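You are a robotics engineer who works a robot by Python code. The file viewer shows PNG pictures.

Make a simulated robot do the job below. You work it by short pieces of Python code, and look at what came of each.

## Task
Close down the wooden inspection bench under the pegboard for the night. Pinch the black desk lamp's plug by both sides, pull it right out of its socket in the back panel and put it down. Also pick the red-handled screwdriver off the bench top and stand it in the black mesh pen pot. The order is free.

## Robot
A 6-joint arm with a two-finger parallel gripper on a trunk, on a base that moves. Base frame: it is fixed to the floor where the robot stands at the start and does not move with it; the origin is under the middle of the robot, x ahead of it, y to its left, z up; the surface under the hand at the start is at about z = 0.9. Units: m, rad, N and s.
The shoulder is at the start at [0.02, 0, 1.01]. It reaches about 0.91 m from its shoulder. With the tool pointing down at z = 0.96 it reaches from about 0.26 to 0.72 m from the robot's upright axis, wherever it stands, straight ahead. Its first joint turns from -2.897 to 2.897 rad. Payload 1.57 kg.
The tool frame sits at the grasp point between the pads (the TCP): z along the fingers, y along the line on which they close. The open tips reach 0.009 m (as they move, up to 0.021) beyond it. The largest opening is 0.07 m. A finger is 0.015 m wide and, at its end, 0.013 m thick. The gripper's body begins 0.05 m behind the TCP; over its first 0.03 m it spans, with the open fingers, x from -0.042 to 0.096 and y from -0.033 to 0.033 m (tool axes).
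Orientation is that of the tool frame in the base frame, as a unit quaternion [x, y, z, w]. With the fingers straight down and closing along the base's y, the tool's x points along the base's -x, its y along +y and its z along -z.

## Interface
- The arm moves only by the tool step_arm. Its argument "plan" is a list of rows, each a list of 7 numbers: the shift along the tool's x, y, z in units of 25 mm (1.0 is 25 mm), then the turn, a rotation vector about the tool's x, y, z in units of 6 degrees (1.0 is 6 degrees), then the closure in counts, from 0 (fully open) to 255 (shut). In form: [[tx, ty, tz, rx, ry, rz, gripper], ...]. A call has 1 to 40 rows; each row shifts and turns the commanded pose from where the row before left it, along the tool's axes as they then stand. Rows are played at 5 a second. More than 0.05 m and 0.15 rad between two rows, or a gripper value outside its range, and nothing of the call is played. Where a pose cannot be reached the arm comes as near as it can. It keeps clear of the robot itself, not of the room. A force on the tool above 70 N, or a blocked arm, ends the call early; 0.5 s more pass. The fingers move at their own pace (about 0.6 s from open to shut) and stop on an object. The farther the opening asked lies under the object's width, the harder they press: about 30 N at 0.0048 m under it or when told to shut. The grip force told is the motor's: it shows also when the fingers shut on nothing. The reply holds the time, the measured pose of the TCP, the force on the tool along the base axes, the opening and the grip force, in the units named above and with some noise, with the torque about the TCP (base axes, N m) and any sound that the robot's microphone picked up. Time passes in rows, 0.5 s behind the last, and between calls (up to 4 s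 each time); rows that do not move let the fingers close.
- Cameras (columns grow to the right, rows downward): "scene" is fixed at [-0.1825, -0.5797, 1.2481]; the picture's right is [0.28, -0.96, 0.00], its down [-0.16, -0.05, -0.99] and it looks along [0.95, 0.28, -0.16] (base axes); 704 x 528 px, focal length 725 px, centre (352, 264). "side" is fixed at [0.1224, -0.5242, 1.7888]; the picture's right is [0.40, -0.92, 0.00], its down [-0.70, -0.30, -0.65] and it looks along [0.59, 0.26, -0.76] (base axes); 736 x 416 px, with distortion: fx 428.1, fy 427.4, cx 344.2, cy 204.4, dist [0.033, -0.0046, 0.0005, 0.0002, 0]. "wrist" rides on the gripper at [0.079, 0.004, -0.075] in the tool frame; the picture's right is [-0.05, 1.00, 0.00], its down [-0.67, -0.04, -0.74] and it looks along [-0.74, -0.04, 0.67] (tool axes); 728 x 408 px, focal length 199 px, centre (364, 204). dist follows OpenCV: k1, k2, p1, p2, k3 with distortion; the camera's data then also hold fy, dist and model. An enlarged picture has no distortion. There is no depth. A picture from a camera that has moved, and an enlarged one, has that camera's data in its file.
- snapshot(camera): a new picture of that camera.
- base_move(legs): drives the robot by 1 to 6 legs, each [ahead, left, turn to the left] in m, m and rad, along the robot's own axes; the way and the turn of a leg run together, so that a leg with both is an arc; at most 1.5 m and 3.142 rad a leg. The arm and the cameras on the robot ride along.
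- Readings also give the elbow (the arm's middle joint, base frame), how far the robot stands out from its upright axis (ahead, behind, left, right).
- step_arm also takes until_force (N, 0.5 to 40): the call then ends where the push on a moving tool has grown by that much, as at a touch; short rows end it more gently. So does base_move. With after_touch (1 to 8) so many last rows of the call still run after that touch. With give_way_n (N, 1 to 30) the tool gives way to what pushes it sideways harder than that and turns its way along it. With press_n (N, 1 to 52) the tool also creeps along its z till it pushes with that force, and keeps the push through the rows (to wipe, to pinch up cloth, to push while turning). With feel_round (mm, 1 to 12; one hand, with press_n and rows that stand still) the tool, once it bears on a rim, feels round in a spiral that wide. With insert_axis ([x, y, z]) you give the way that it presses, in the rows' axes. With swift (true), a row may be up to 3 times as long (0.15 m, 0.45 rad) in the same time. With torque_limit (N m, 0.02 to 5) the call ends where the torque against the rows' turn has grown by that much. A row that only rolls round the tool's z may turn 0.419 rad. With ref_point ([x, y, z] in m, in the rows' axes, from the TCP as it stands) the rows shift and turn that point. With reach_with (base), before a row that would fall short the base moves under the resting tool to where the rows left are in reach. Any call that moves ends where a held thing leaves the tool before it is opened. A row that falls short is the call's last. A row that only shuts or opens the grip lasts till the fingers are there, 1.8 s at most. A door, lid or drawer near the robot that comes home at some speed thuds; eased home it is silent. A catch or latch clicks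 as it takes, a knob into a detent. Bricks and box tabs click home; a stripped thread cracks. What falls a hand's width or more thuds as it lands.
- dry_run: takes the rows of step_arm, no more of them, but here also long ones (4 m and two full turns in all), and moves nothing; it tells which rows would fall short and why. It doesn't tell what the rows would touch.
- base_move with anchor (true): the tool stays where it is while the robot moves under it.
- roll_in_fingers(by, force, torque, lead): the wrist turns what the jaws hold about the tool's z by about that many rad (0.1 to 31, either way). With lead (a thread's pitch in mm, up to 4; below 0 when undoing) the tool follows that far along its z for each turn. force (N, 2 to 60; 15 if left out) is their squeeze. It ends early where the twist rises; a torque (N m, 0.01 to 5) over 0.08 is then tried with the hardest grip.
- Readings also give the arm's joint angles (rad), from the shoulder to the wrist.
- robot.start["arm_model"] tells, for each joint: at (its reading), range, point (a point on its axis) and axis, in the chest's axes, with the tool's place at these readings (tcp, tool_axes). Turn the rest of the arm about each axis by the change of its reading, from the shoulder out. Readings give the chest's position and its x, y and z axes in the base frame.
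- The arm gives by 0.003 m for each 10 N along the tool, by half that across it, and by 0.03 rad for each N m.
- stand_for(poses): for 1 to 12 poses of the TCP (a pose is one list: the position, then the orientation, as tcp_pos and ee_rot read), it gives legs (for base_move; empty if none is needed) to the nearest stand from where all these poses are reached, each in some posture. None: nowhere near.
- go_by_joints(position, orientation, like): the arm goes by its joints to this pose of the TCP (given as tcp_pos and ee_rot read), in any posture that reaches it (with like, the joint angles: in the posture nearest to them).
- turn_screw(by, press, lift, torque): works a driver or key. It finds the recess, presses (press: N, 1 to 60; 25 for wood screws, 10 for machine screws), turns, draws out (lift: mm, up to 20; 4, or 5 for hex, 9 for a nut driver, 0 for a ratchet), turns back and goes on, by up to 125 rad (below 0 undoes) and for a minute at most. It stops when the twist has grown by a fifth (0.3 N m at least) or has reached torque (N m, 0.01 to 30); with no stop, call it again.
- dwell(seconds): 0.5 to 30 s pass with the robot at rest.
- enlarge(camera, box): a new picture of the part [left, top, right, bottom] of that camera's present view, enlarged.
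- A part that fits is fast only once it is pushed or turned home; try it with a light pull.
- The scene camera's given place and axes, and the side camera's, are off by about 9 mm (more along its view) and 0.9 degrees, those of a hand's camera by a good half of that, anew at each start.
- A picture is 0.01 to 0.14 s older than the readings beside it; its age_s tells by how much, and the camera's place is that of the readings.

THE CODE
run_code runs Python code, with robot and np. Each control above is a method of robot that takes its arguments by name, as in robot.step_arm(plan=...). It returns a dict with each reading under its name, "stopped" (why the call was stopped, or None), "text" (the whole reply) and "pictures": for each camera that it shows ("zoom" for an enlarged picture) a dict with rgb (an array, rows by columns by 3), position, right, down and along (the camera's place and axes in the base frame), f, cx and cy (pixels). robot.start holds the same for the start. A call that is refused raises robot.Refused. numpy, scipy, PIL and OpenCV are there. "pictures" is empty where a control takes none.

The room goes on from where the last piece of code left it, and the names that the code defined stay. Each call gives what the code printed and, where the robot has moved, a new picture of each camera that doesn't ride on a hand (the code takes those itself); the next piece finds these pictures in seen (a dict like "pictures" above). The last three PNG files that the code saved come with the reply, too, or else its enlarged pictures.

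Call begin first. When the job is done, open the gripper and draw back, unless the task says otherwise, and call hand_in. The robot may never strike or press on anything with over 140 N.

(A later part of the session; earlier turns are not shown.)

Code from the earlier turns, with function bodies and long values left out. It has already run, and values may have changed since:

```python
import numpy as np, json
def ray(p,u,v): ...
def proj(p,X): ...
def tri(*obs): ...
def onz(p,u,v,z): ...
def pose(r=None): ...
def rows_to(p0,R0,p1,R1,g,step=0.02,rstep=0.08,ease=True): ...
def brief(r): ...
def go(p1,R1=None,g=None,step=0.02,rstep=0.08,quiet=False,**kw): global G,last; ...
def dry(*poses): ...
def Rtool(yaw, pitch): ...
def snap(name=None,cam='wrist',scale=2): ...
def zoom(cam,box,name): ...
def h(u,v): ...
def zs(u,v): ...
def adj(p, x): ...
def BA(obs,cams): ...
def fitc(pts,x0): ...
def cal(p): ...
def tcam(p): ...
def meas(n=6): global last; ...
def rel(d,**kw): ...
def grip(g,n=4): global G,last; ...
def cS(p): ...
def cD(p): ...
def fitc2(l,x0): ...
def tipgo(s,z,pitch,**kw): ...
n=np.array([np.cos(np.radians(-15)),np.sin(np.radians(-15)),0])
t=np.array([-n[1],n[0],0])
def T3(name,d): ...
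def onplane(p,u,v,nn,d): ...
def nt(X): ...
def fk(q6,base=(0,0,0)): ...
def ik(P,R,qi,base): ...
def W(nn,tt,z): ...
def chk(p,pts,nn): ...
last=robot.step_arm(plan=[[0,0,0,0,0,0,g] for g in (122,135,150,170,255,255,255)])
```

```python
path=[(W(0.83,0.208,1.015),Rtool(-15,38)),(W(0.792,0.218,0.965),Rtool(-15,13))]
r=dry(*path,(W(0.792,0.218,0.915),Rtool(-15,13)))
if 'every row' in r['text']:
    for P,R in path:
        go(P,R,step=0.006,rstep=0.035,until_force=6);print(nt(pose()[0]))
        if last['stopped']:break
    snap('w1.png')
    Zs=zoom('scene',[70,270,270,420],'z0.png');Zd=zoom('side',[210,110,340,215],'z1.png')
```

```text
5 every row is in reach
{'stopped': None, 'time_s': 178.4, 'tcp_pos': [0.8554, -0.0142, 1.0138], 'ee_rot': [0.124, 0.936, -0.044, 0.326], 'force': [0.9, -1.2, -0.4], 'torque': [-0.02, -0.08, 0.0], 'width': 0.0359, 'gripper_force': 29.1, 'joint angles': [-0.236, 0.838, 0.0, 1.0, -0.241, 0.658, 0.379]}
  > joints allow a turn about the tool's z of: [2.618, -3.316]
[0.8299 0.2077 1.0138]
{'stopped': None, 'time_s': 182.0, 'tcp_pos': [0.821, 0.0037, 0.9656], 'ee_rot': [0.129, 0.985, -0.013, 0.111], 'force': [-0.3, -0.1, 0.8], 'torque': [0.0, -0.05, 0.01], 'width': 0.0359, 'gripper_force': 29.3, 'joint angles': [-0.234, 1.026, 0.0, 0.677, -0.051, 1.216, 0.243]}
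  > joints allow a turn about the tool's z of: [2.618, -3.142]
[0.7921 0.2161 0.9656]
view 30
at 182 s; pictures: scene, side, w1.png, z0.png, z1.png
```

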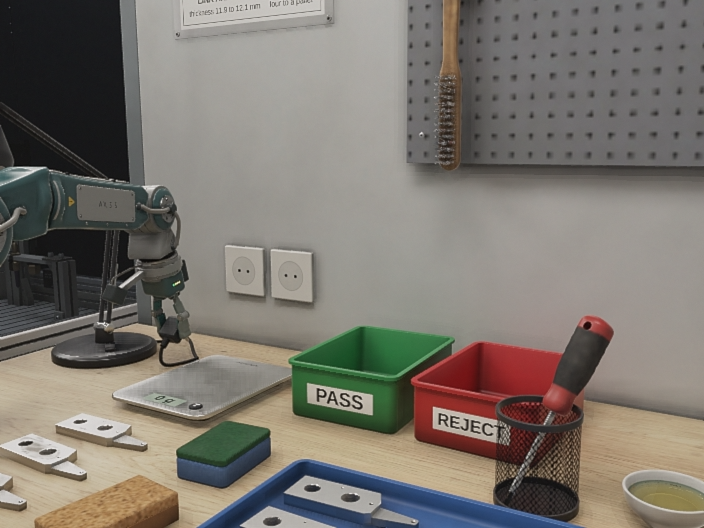

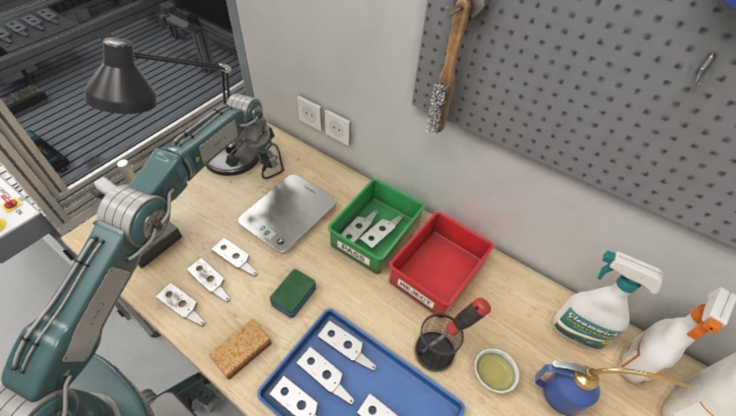

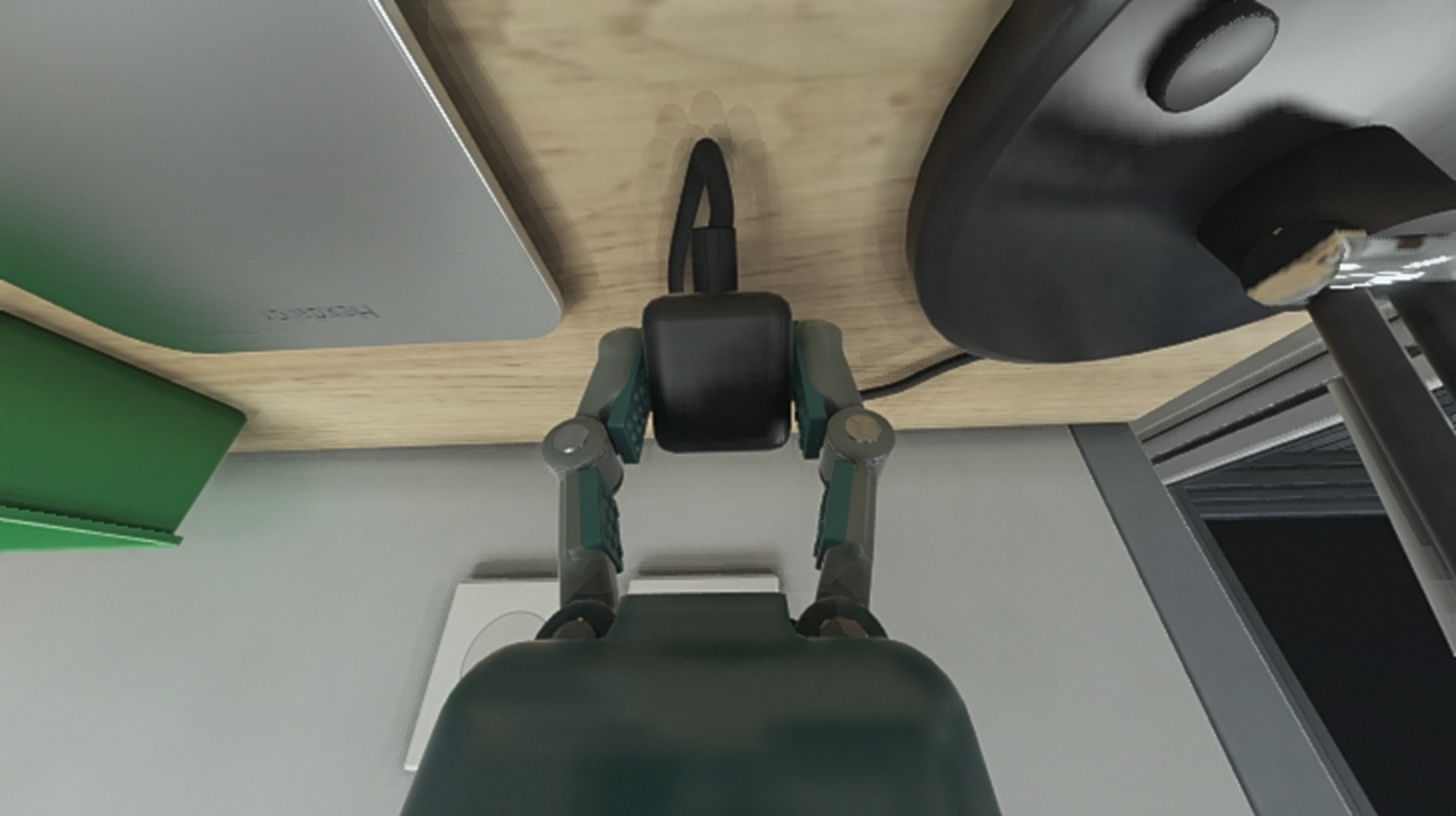

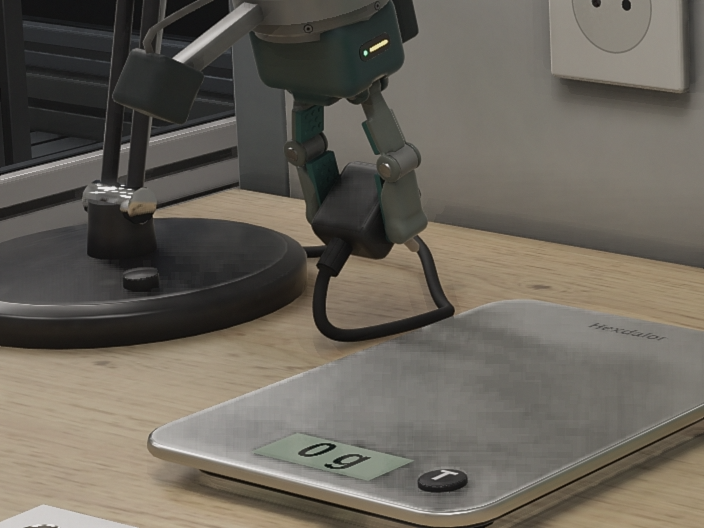

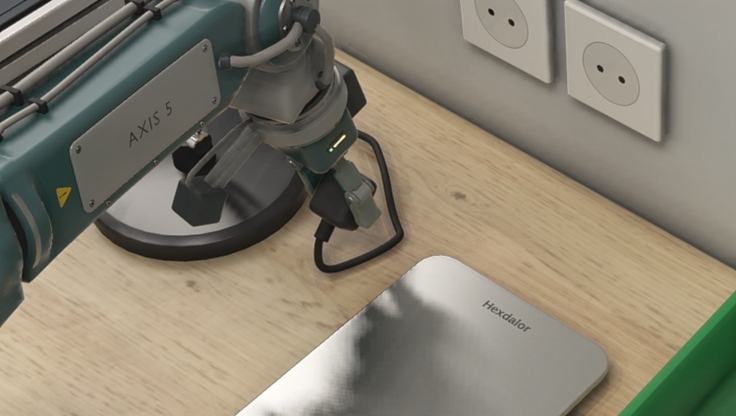

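```python
Rq=Rtool(7,13)
r=dry((W(0.790,0.224,0.945),Rq),(W(0.790,0.224,0.915),Rq))
if 'every row' in r['text']:
    go(W(0.790,0.224,0.945),Rq,step=0.003,rstep=0.03,until_force=4);print(nt(pose()[0]))
    snap('w1.png')
    Zs=zoom('scene',[115,295,235,385],'z0.png');Zd=zoom('side',[230,135,310,200],'z1.png')
```

```text
3 every row is in reach
{'stopped': "stopped in row 7: the force on the tool changed by as much as was asked; the commanded pose now lies on the row's line, as far along as the tool got", 'time_s': 183.9, 'tcp_pos': [0.8212, 0.0067, 0.9617], 'ee_rot': [0.076, 0.991, -0.011, 0.113], 'force': [1.4, -0.2, 2.1], 'torque': [-0.01, 0.0, 0.0], 'width': 0.0359, 'gripper_force': 29.0, 'joint angles': [-0.234, 1.023, 0.0, 0.698, -0.031, 1.194, 0.133]}
  > joints allow a turn about the tool's z of: [2.793, -3.142]
  > stopped in row 7: the force on the tool changed by as much as was asked; the commanded pose now lies on the row's line, as far along as the tool got
[0.7915 0.219  0.9617]
view 31
at 184 s; pictures: scene, side, w1.png, z0.png, z1.png
```

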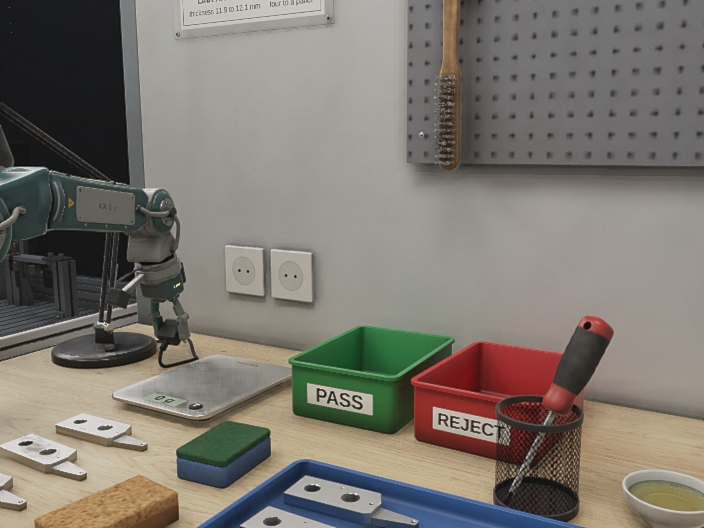

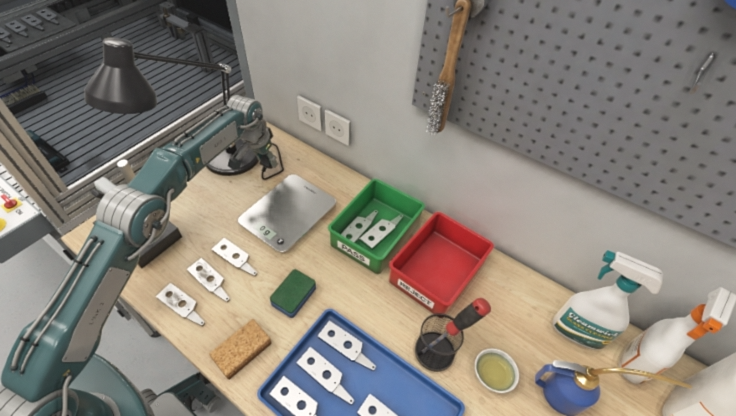

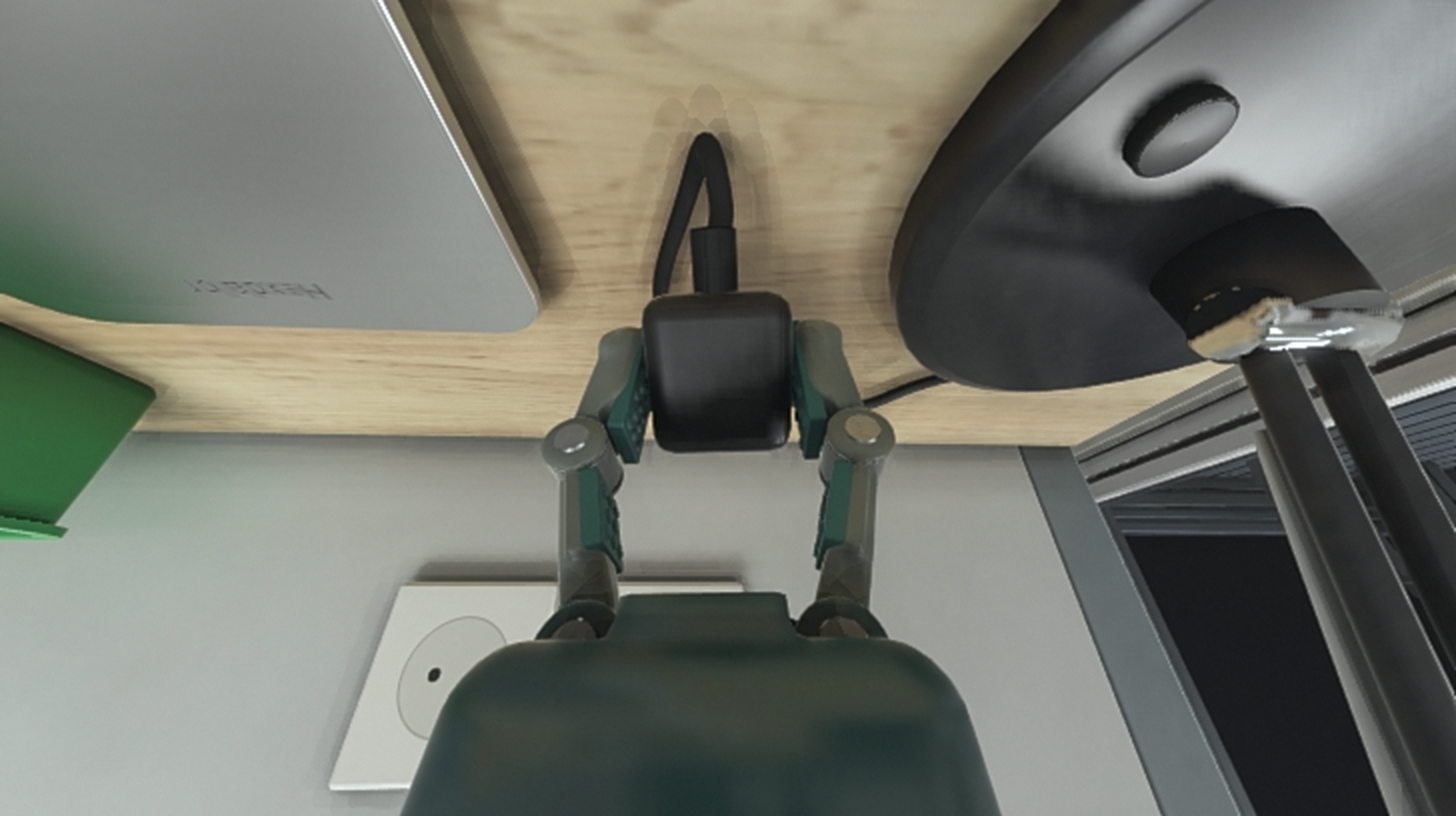

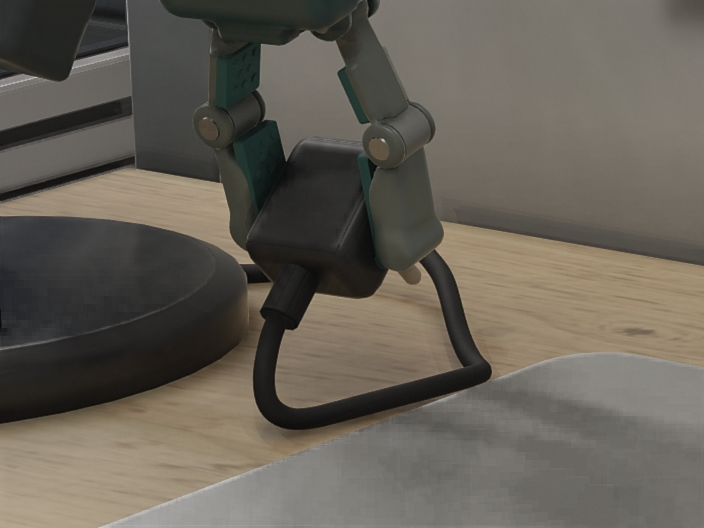

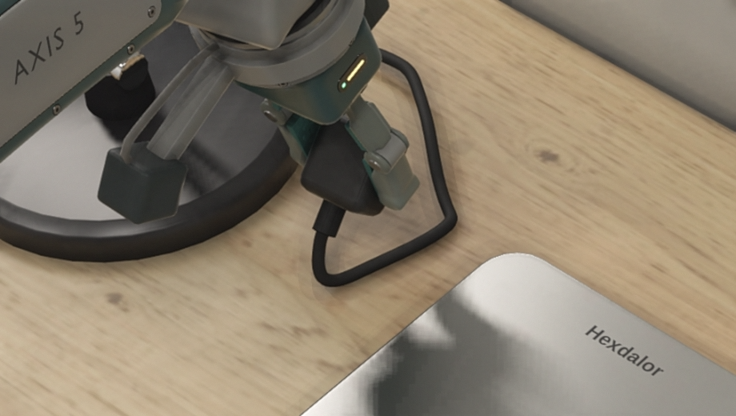

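```python
a,b=cS(Zs),cD(Zd)
for k,(u,w) in dict(relief=((279,320),(325,232)),mid=((264,375),(319,262)),bend=((287,418),(330,280)),corner=((482,371),(449,222)),bottom=((350,296),(372,213))).items():
    X,e=tri((a,*u),(b,*w));print(k,nt(X),e)
print('pin',nt(onplane(a,413,280,t,0.212)))
print(nt(pose()[0]),pose()[1].as_euler('zyx',degrees=True))
for nn,pp in [(0.81,13),(0.815,15),(0.82,17)]:
    dry((W(nn,0.228,0.94),Rtool(5,pp)),(W(nn,0.228,0.918),Rtool(5,pp)))
```

```text
relief [0.767  0.2185 0.934 ] [0.0006, 0.0006]
mid [0.7604 0.2182 0.9206] [0.0007, 0.0007]
bend [0.7634 0.2152 0.9085] [0.0018, 0.0018]
corner [0.822  0.1994 0.9085] [0.0013, 0.0013]
bottom [0.7854 0.209  0.9374] [0.0005, 0.0005]
pin [0.8116 0.212  0.9351]
[0.7915 0.219  0.9617] [-170.97159737   12.83405562  177.71060332]
2 every row is in reach
2 every row is in reach
2 every row is in reach
at 184 s; pictures: scene, side
```

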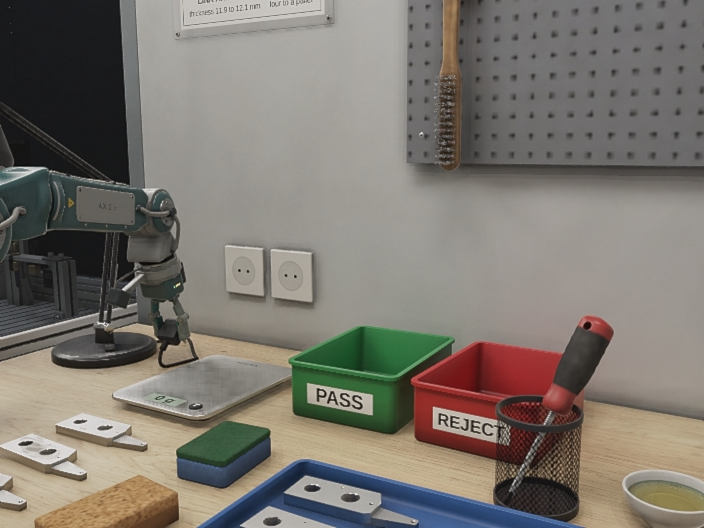

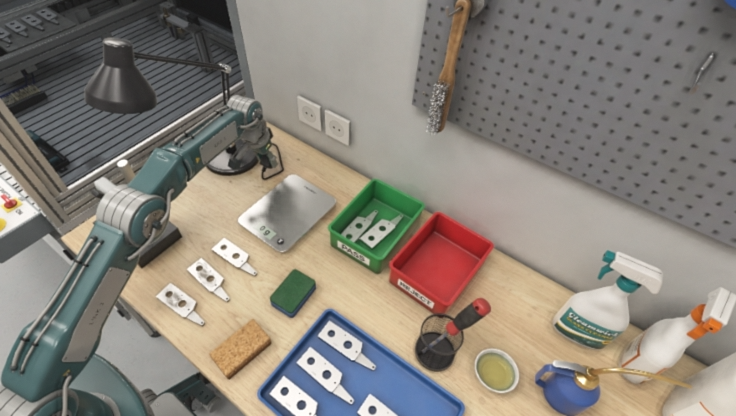

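```python
for nn,tt,z,yw,pp in [(0.802,0.223,0.9595,-4,13),(0.810,0.227,0.950,2,14),(0.814,0.229,0.941,5,14)]:
    go(W(nn,tt,z),Rtool(yw,pp),step=0.002,rstep=0.025,until_force=4,quiet=True);print(nt(pose()[0]),nt(np.array(last['force'])))
    if last['stopped']:break
meas(3)
snap('w1.png')
Zs=zoom('scene',[125,295,245,385],'z0.png');Zd=zoom('side',[235,135,315,200],'z1.png')
```

```text
[0.8019 0.2225 0.9594] [-0.8365 -0.7418  2.4   ]
{'stopped': "stopped in row 10: the force on the tool changed by as much as was asked; the commanded pose now lies on the row's line, as far along as the tool got", 'time_s': 188.6, 'tcp_pos': [0.8372, 0.0096, 0.9545], 'ee_rot': [-0.011, 0.993, 0.003, 0.119], 'force': [-1.9, 0.8, 3.3], 'torque': [0.02, 0.25, -0.05], 'width': 0.0359, 'gripper_force': 29.3, 'joint angles': [-0.225, 1.115, 0.0, 0.539, 0.019, 1.248, -0.063]}
  > joints allow a turn about the tool's z of: [2.967, -2.793]
  > stopped in row 10: the force on the tool changed by as much as was asked; the commanded pose now lies on the row's line, as far along as the tool got
[0.8062 0.226  0.9545] [-2.0423  0.281   3.3   ]
meas [0.8367 0.0095 0.9542] sd [0.     0.     0.0001] F [-1.53  0.83  4.37] T [ 0.037  0.213 -0.053] w 0.0359 29.3
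view 32
at 190 s; pictures: scene, side, w1.png, z0.png, z1.png
```

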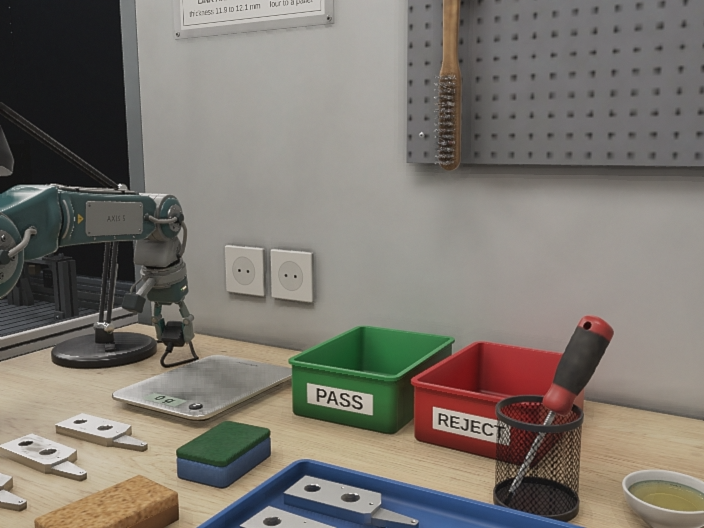

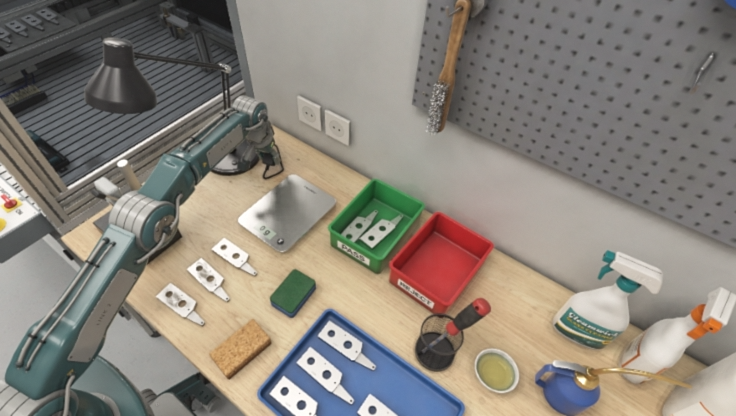

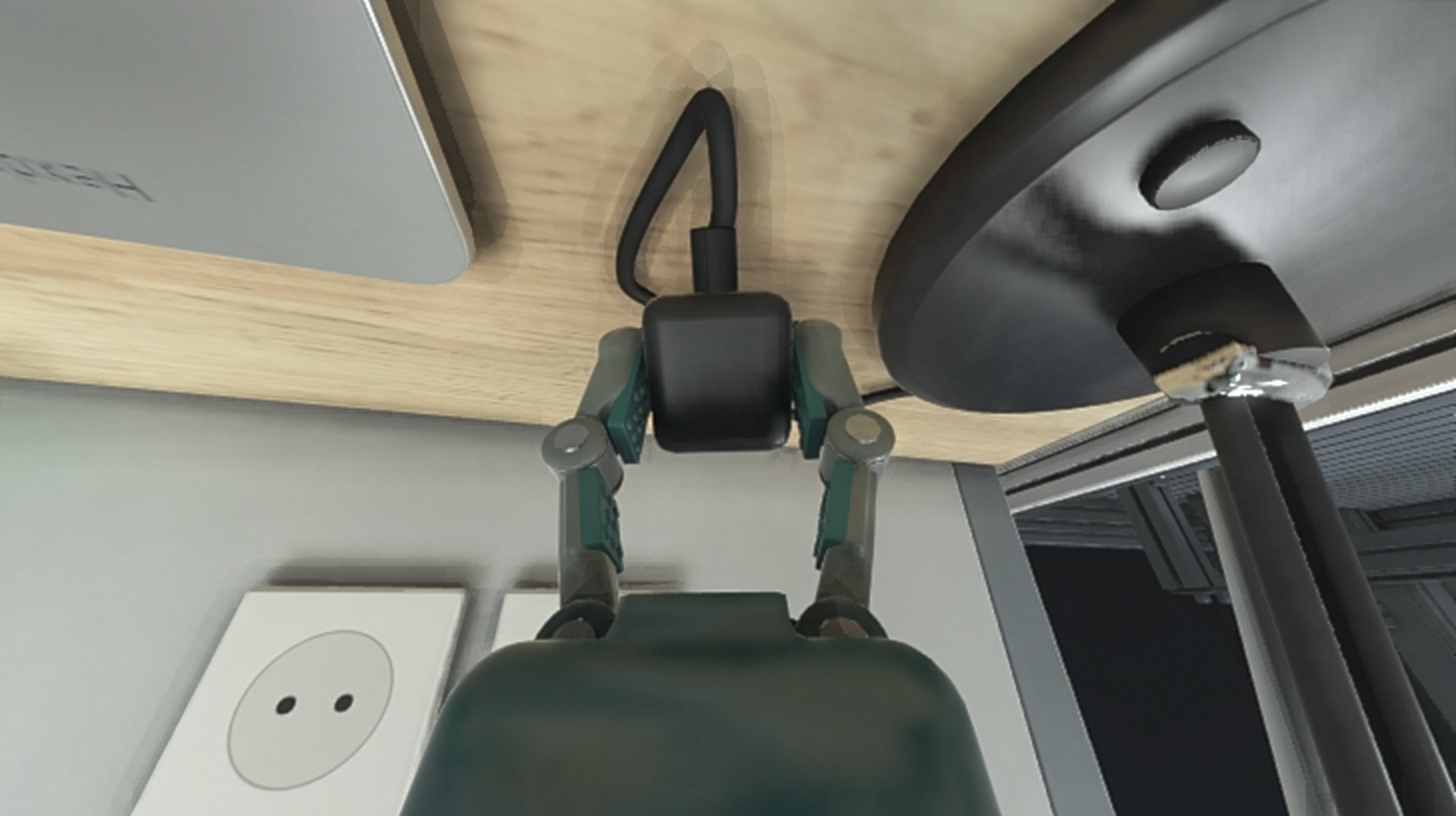

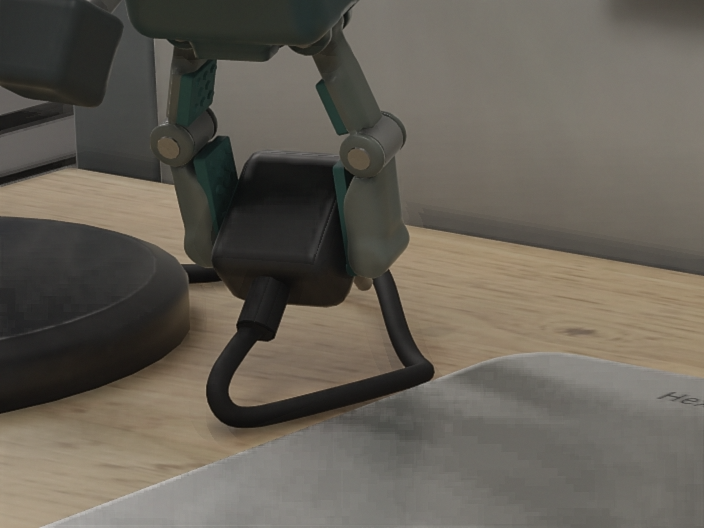

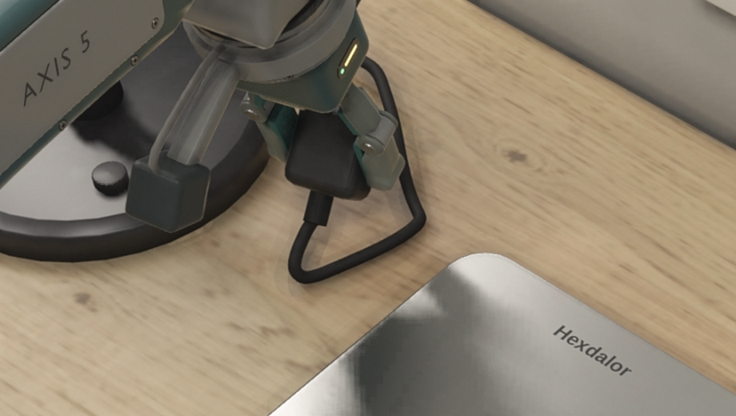

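```python
go(W(0.797,0.221,0.966),Rtool(0,13),step=0.003,rstep=0.03,quiet=True);print(nt(pose()[0]),nt(np.array(last['force'])))
go(W(0.780,0.203,0.974),Rtool(0,13),step=0.003,rstep=0.03,until_force=4,quiet=True);print(nt(pose()[0]),nt(np.array(last['force'])))
if not last['stopped']:
    go(W(0.764,0.194,0.967),Rtool(0,13),step=0.003,rstep=0.03,until_force=4,quiet=True);print(nt(pose()[0]),nt(np.array(last['force'])))
meas(3)
snap('w1.png')
Zs=zoom('scene',[110,300,230,390],'z0.png');Zd=zoom('side',[230,140,310,205],'z1.png')
```

```text
[0.7974 0.2202 0.9634] [-0.3864 -0.1035 -0.2   ]
[0.7828 0.2032 0.9733] [ 0.6692  0.5934 -0.3   ]
[0.7624 0.1945 0.9676] [1.0038 0.8901 0.9   ]
meas [ 0.7868 -0.0095  0.9674] sd [0. 0. 0.] F [ 1.27  0.67 -0.2 ] T [ 0.053 -0.073  0.017] w 0.0359 28.7
view 33
at 199 s; pictures: scene, side, w1.png, z0.png, z1.png
```

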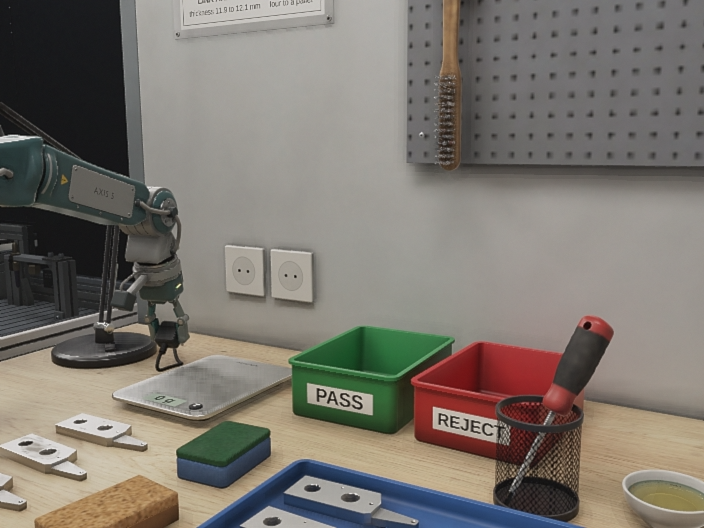

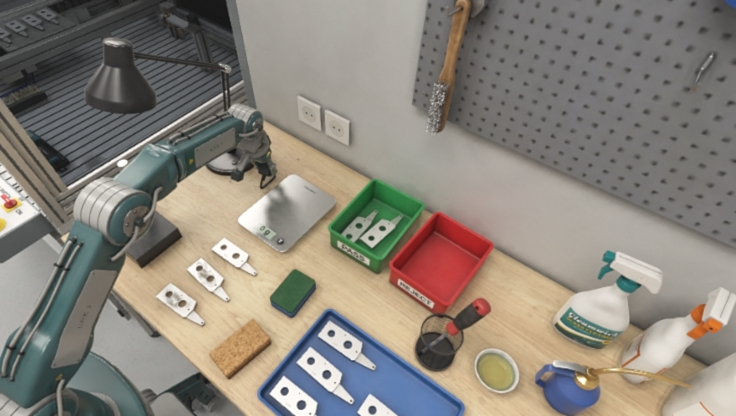

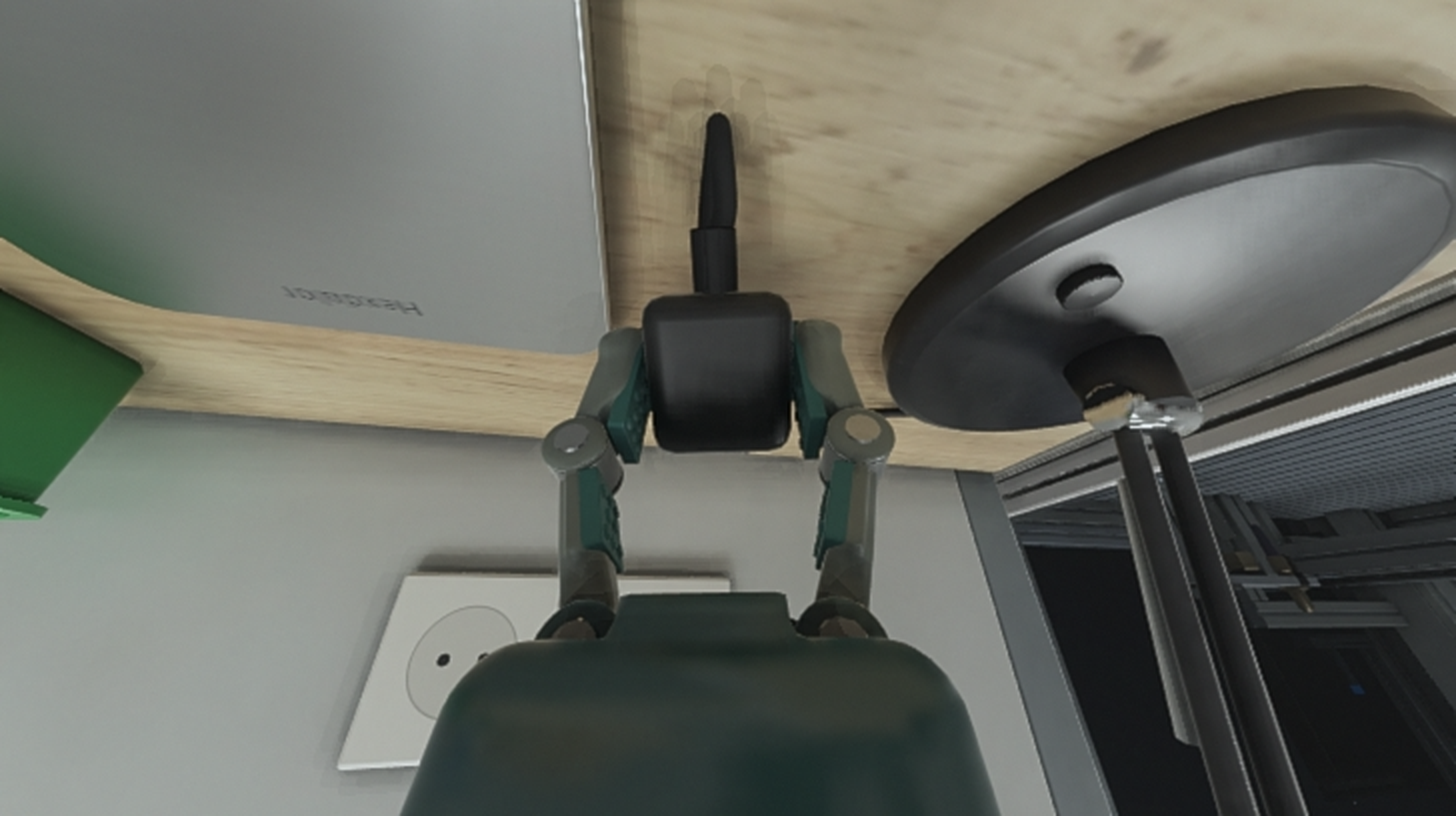

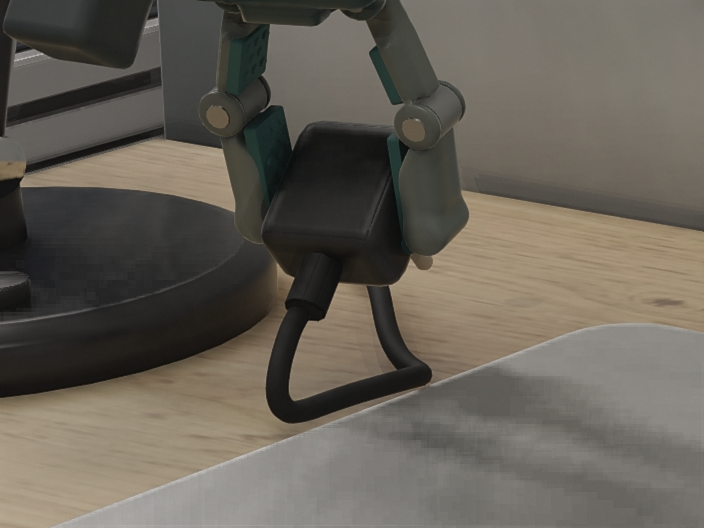

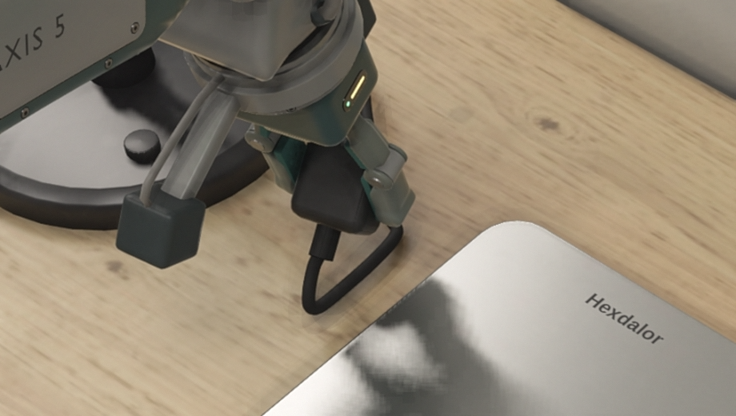

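```python
a,b=cS(Zs),cD(Zd)
for k,(u,w) in dict(relief=((307,312),(322,257)),bend=((287,412),(314,308)),corner=((422,375),(398,232))).items():
    X,e=tri((a,*u),(b,*w));print(k,nt(X),e)
def st(): 
    print(nt(pose()[0]),'F',nt(np.array(last['force'])).round(1),'T',nt(np.array(last['torque'])).round(2),last['stopped'])
for nn,tt,z,yw,pp in [(0.763,0.203,0.9615,8,13),(0.763,0.214,0.956,16,13),(0.763,0.223,0.948,22,13)]:
    go(W(nn,tt,z),Rtool(yw,pp),step=0.002,rstep=0.025,until_force=6,quiet=True);st()
    if last['stopped']:break
meas(3)
snap('w1.png')
Zs=zoom('scene',[110,300,230,390],'z0.png');Zd=zoom('side',[230,140,310,205],'z1.png')
```

```text
relief [0.7391 0.1906 0.9395] [0.0009, 0.0009]
bend [0.7297 0.1902 0.9154] [0.0013, 0.0013]
corner [0.7891 0.2002 0.9076] [0.0006, 0.0006]
[0.7633 0.2031 0.9633] F [ 0.5  0.8 -0.4] T [ 0.03 -0.    0.03] None
[0.7623 0.2135 0.957 ] F [-0.5 -0.4  3.3] T [-0.07  0.12 -0.05] None
[0.7629 0.2219 0.951 ] F [-0.7  0.4  6.4] T [-0.11  0.21 -0.02] None
meas [0.7944 0.017  0.9509] sd [0. 0. 0.] F [-0.57  0.47  5.73] T [-0.09   0.227 -0.053] w 0.0359 29.5
view 34
at 207 s; pictures: scene, side, w1.png, z0.png, z1.png
```

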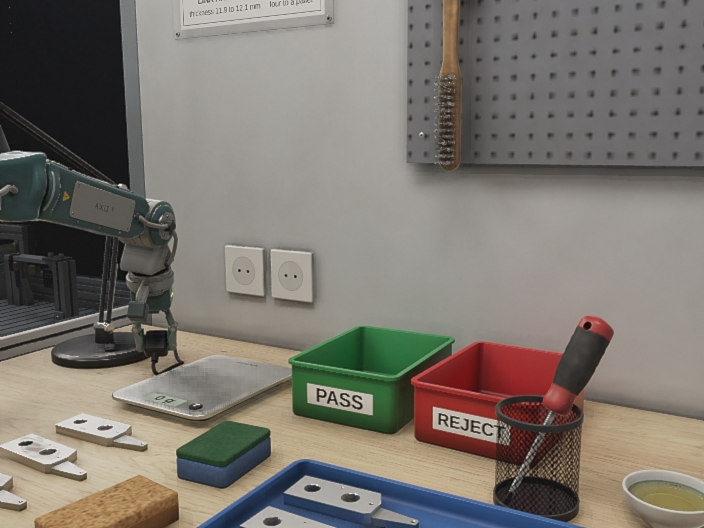

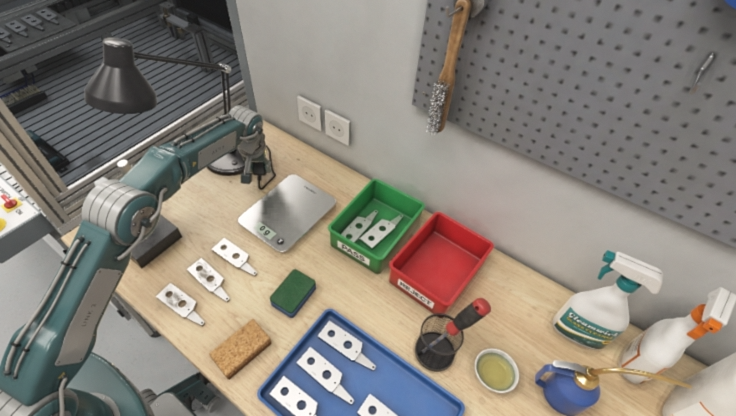

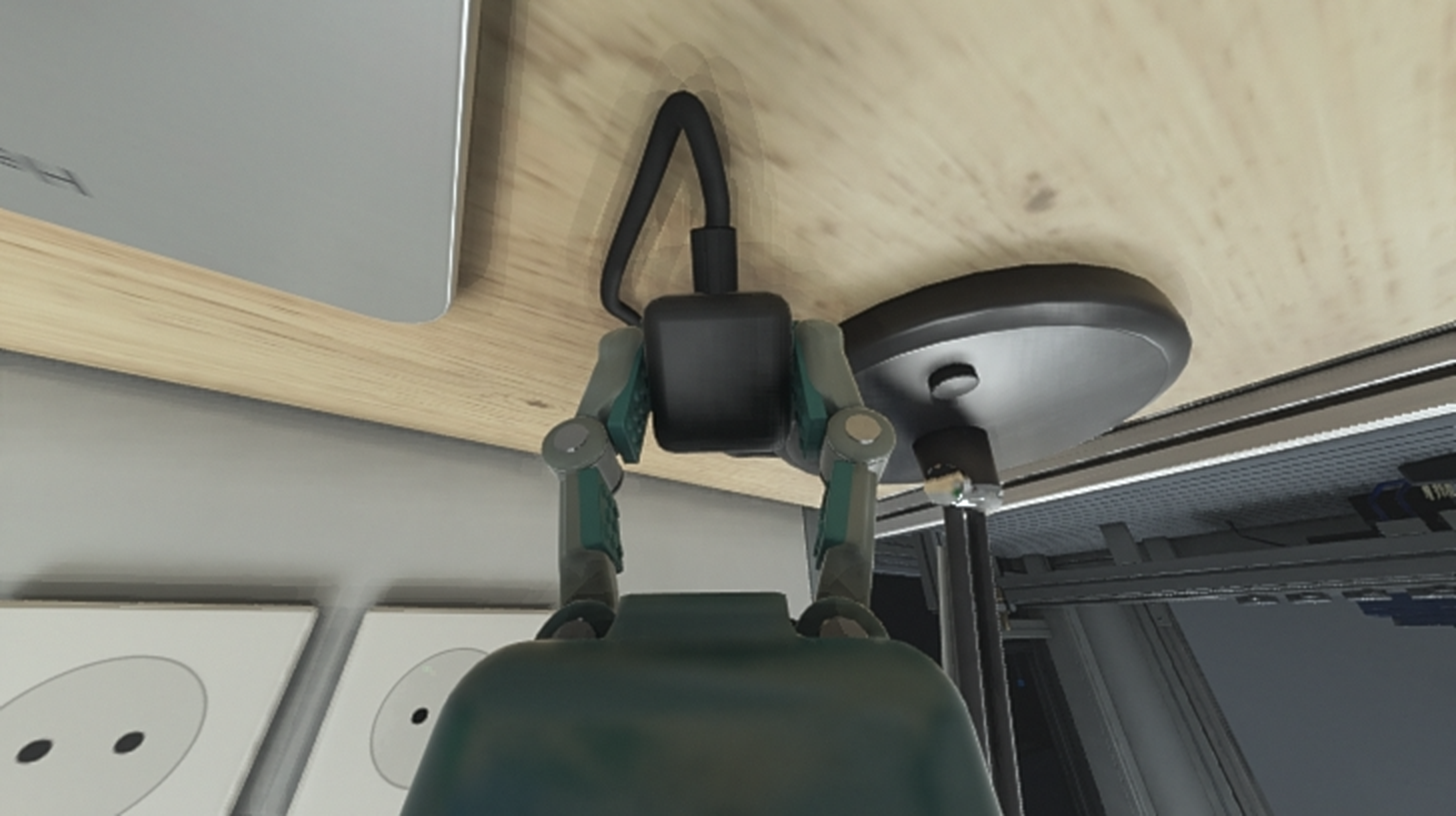

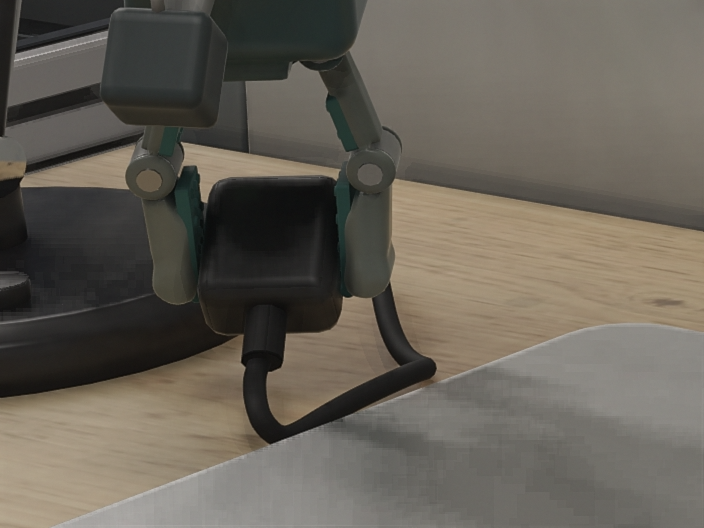

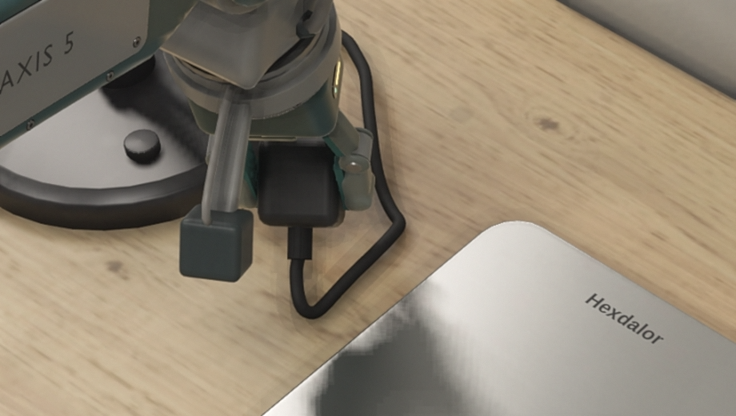

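```python
r=robot.dwell(seconds=5);print([l for l in r['text'].split('\n') if 'force' in l])
for i in range(4):
    rel([0,0,0.002],step=0.002,quiet=True);r=robot.dwell(seconds=1);print(nt(np.array(r['tcp_pos'])),nt(np.array(r['mean force'])).round(1),nt(np.array(r['torque'])).round(2))
    if r['mean force'][2]<0.8:break
last=r
snap('w1.png')
Zs=zoom('scene',[110,300,230,390],'z0.png');Zd=zoom('side',[230,140,310,205],'z1.png')
```

```text
['force: [-1.1, 0.3, 5.8]', 'mean force: [-0.43, 0.58, 6.02]', 'gripper_force: 29.2']
[0.7626 0.2236 0.9497] [-0.8  0.3  5.1] [-0.17  0.19 -0.05]
[0.7624 0.2228 0.9528] [-0.7 -0.6  4.1] [-0.17  0.16 -0.04]
[0.763  0.2224 0.9536] [-0.5 -1.1  2.5] [-0.14  0.11  0.02]
[0.7619 0.2224 0.955 ] [-0.3 -1.2  2.2] [-0.1   0.1   0.02]
view 35
at 219 s; pictures: scene, side, w1.png, z0.png, z1.png
```

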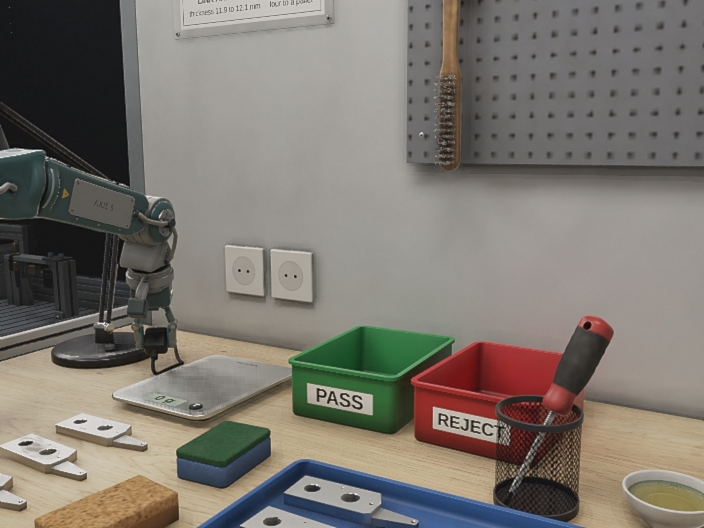

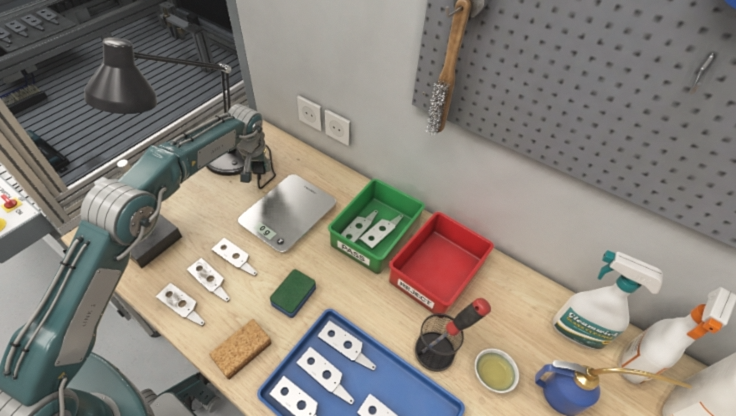

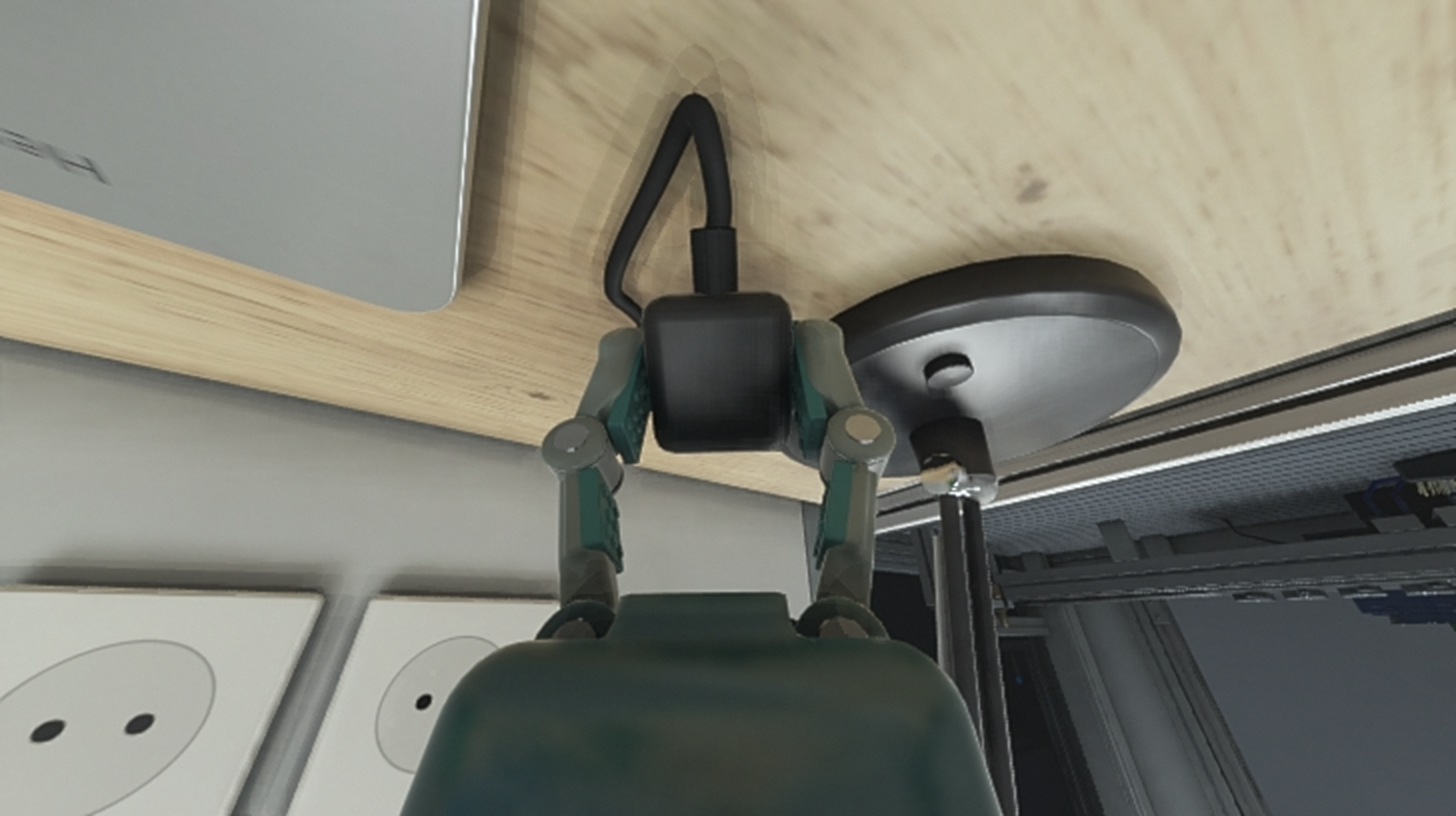

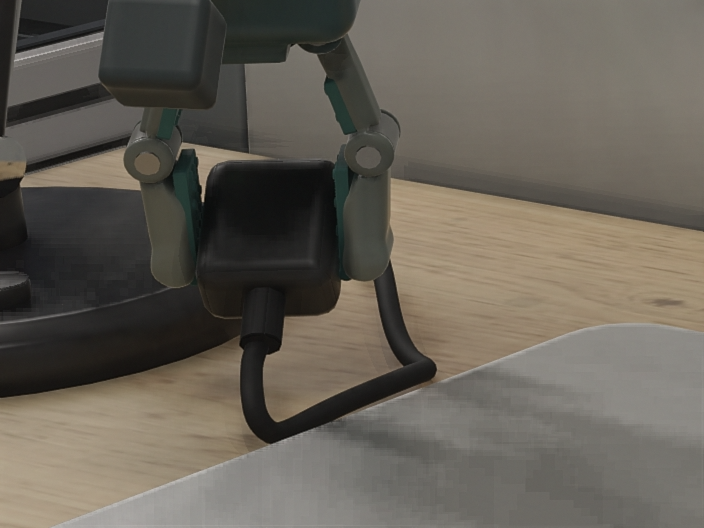

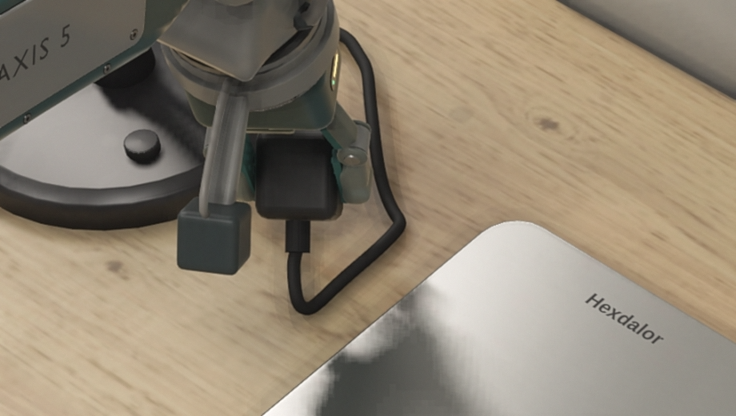

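```python
a,b=cS(Zs),cD(Zd)
for k,(u,w) in dict(relief=((261,343),(297,248)),bend=((272,432),(306,308)),corner=((427,368),(399,228))).items():
    X,e=tri((a,*u),(b,*w));print(k,nt(X),e)
    if k=='bend':Fold=X
rel([0,0,0.004],step=0.002,quiet=True);st()
P,R=pose();fold_t=R.inv().apply(Fold-P);print(fold_t)
def about(yw,pp,F=None):
    R=Rtool(yw,pp);return (Fold if F is None else F)-R.apply(fold_t),R
seq=[(40,10),(58,5),(62,-3),(62,-14)]
for s in seq:print(s,nt(about(*s)[0]))
r=dry(*[about(*s) for s in seq])
def wr(k=4):
    Fs=[];Ts=[]
    for i in range(k):
        r=robot.dwell(seconds=0.5);Fs.append(r['mean force']);Ts.append(r['torque'])
    print('   F',nt(np.mean(Fs,0)).round(2),'T',nt(np.mean(Ts,0)).round(3))
    return np.mean(Fs,0),np.mean(Ts,0)
for s in seq[:2]:
    go(*about(*s),step=0.003,rstep=0.035,until_force=4,quiet=True);st();wr()
    if last['stopped']:break
snap('w1.png')
Zs=zoom('scene',[90,300,210,390],'z0.png');Zd=zoom('side',[220,140,300,205],'z1.png')
```

```text
relief [0.7436 0.2128 0.9266] [0.001, 0.001]
bend [0.7316 0.1983 0.9082] [0.0015, 0.0015]
corner [0.7903 0.2    0.9093] [0.001, 0.001]
[0.7626 0.2229 0.9592] F [ 0.2 -0.9  0.2] T [-0.02 -0.01  0.  ] None
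[ 0.05008056 -0.00131027  0.04068662]
(40, 10) [0.7548 0.2337 0.957 ]
(58, 5) [0.7439 0.243  0.9531]
(62, -3) [0.7421 0.2494 0.9462]
(62, -14) [0.7435 0.2555 0.9356]
6 every row is in reach
[0.755  0.2338 0.9556] F [-0.1  0.4  0.1] T [-0.07 -0.01 -0.03] None
   F [ 0.22 -0.32  0.18] T [-0.032 -0.006 -0.028]
[0.7444 0.2433 0.9541] F [ 1.1 -0.1  0.6] T [-0.02  0.01 -0.02] None
   F [-0.01 -0.24  0.02] T [-0.027  0.014 -0.022]
view 36
at 230 s; pictures: scene, side, w1.png, z0.png, z1.png
```

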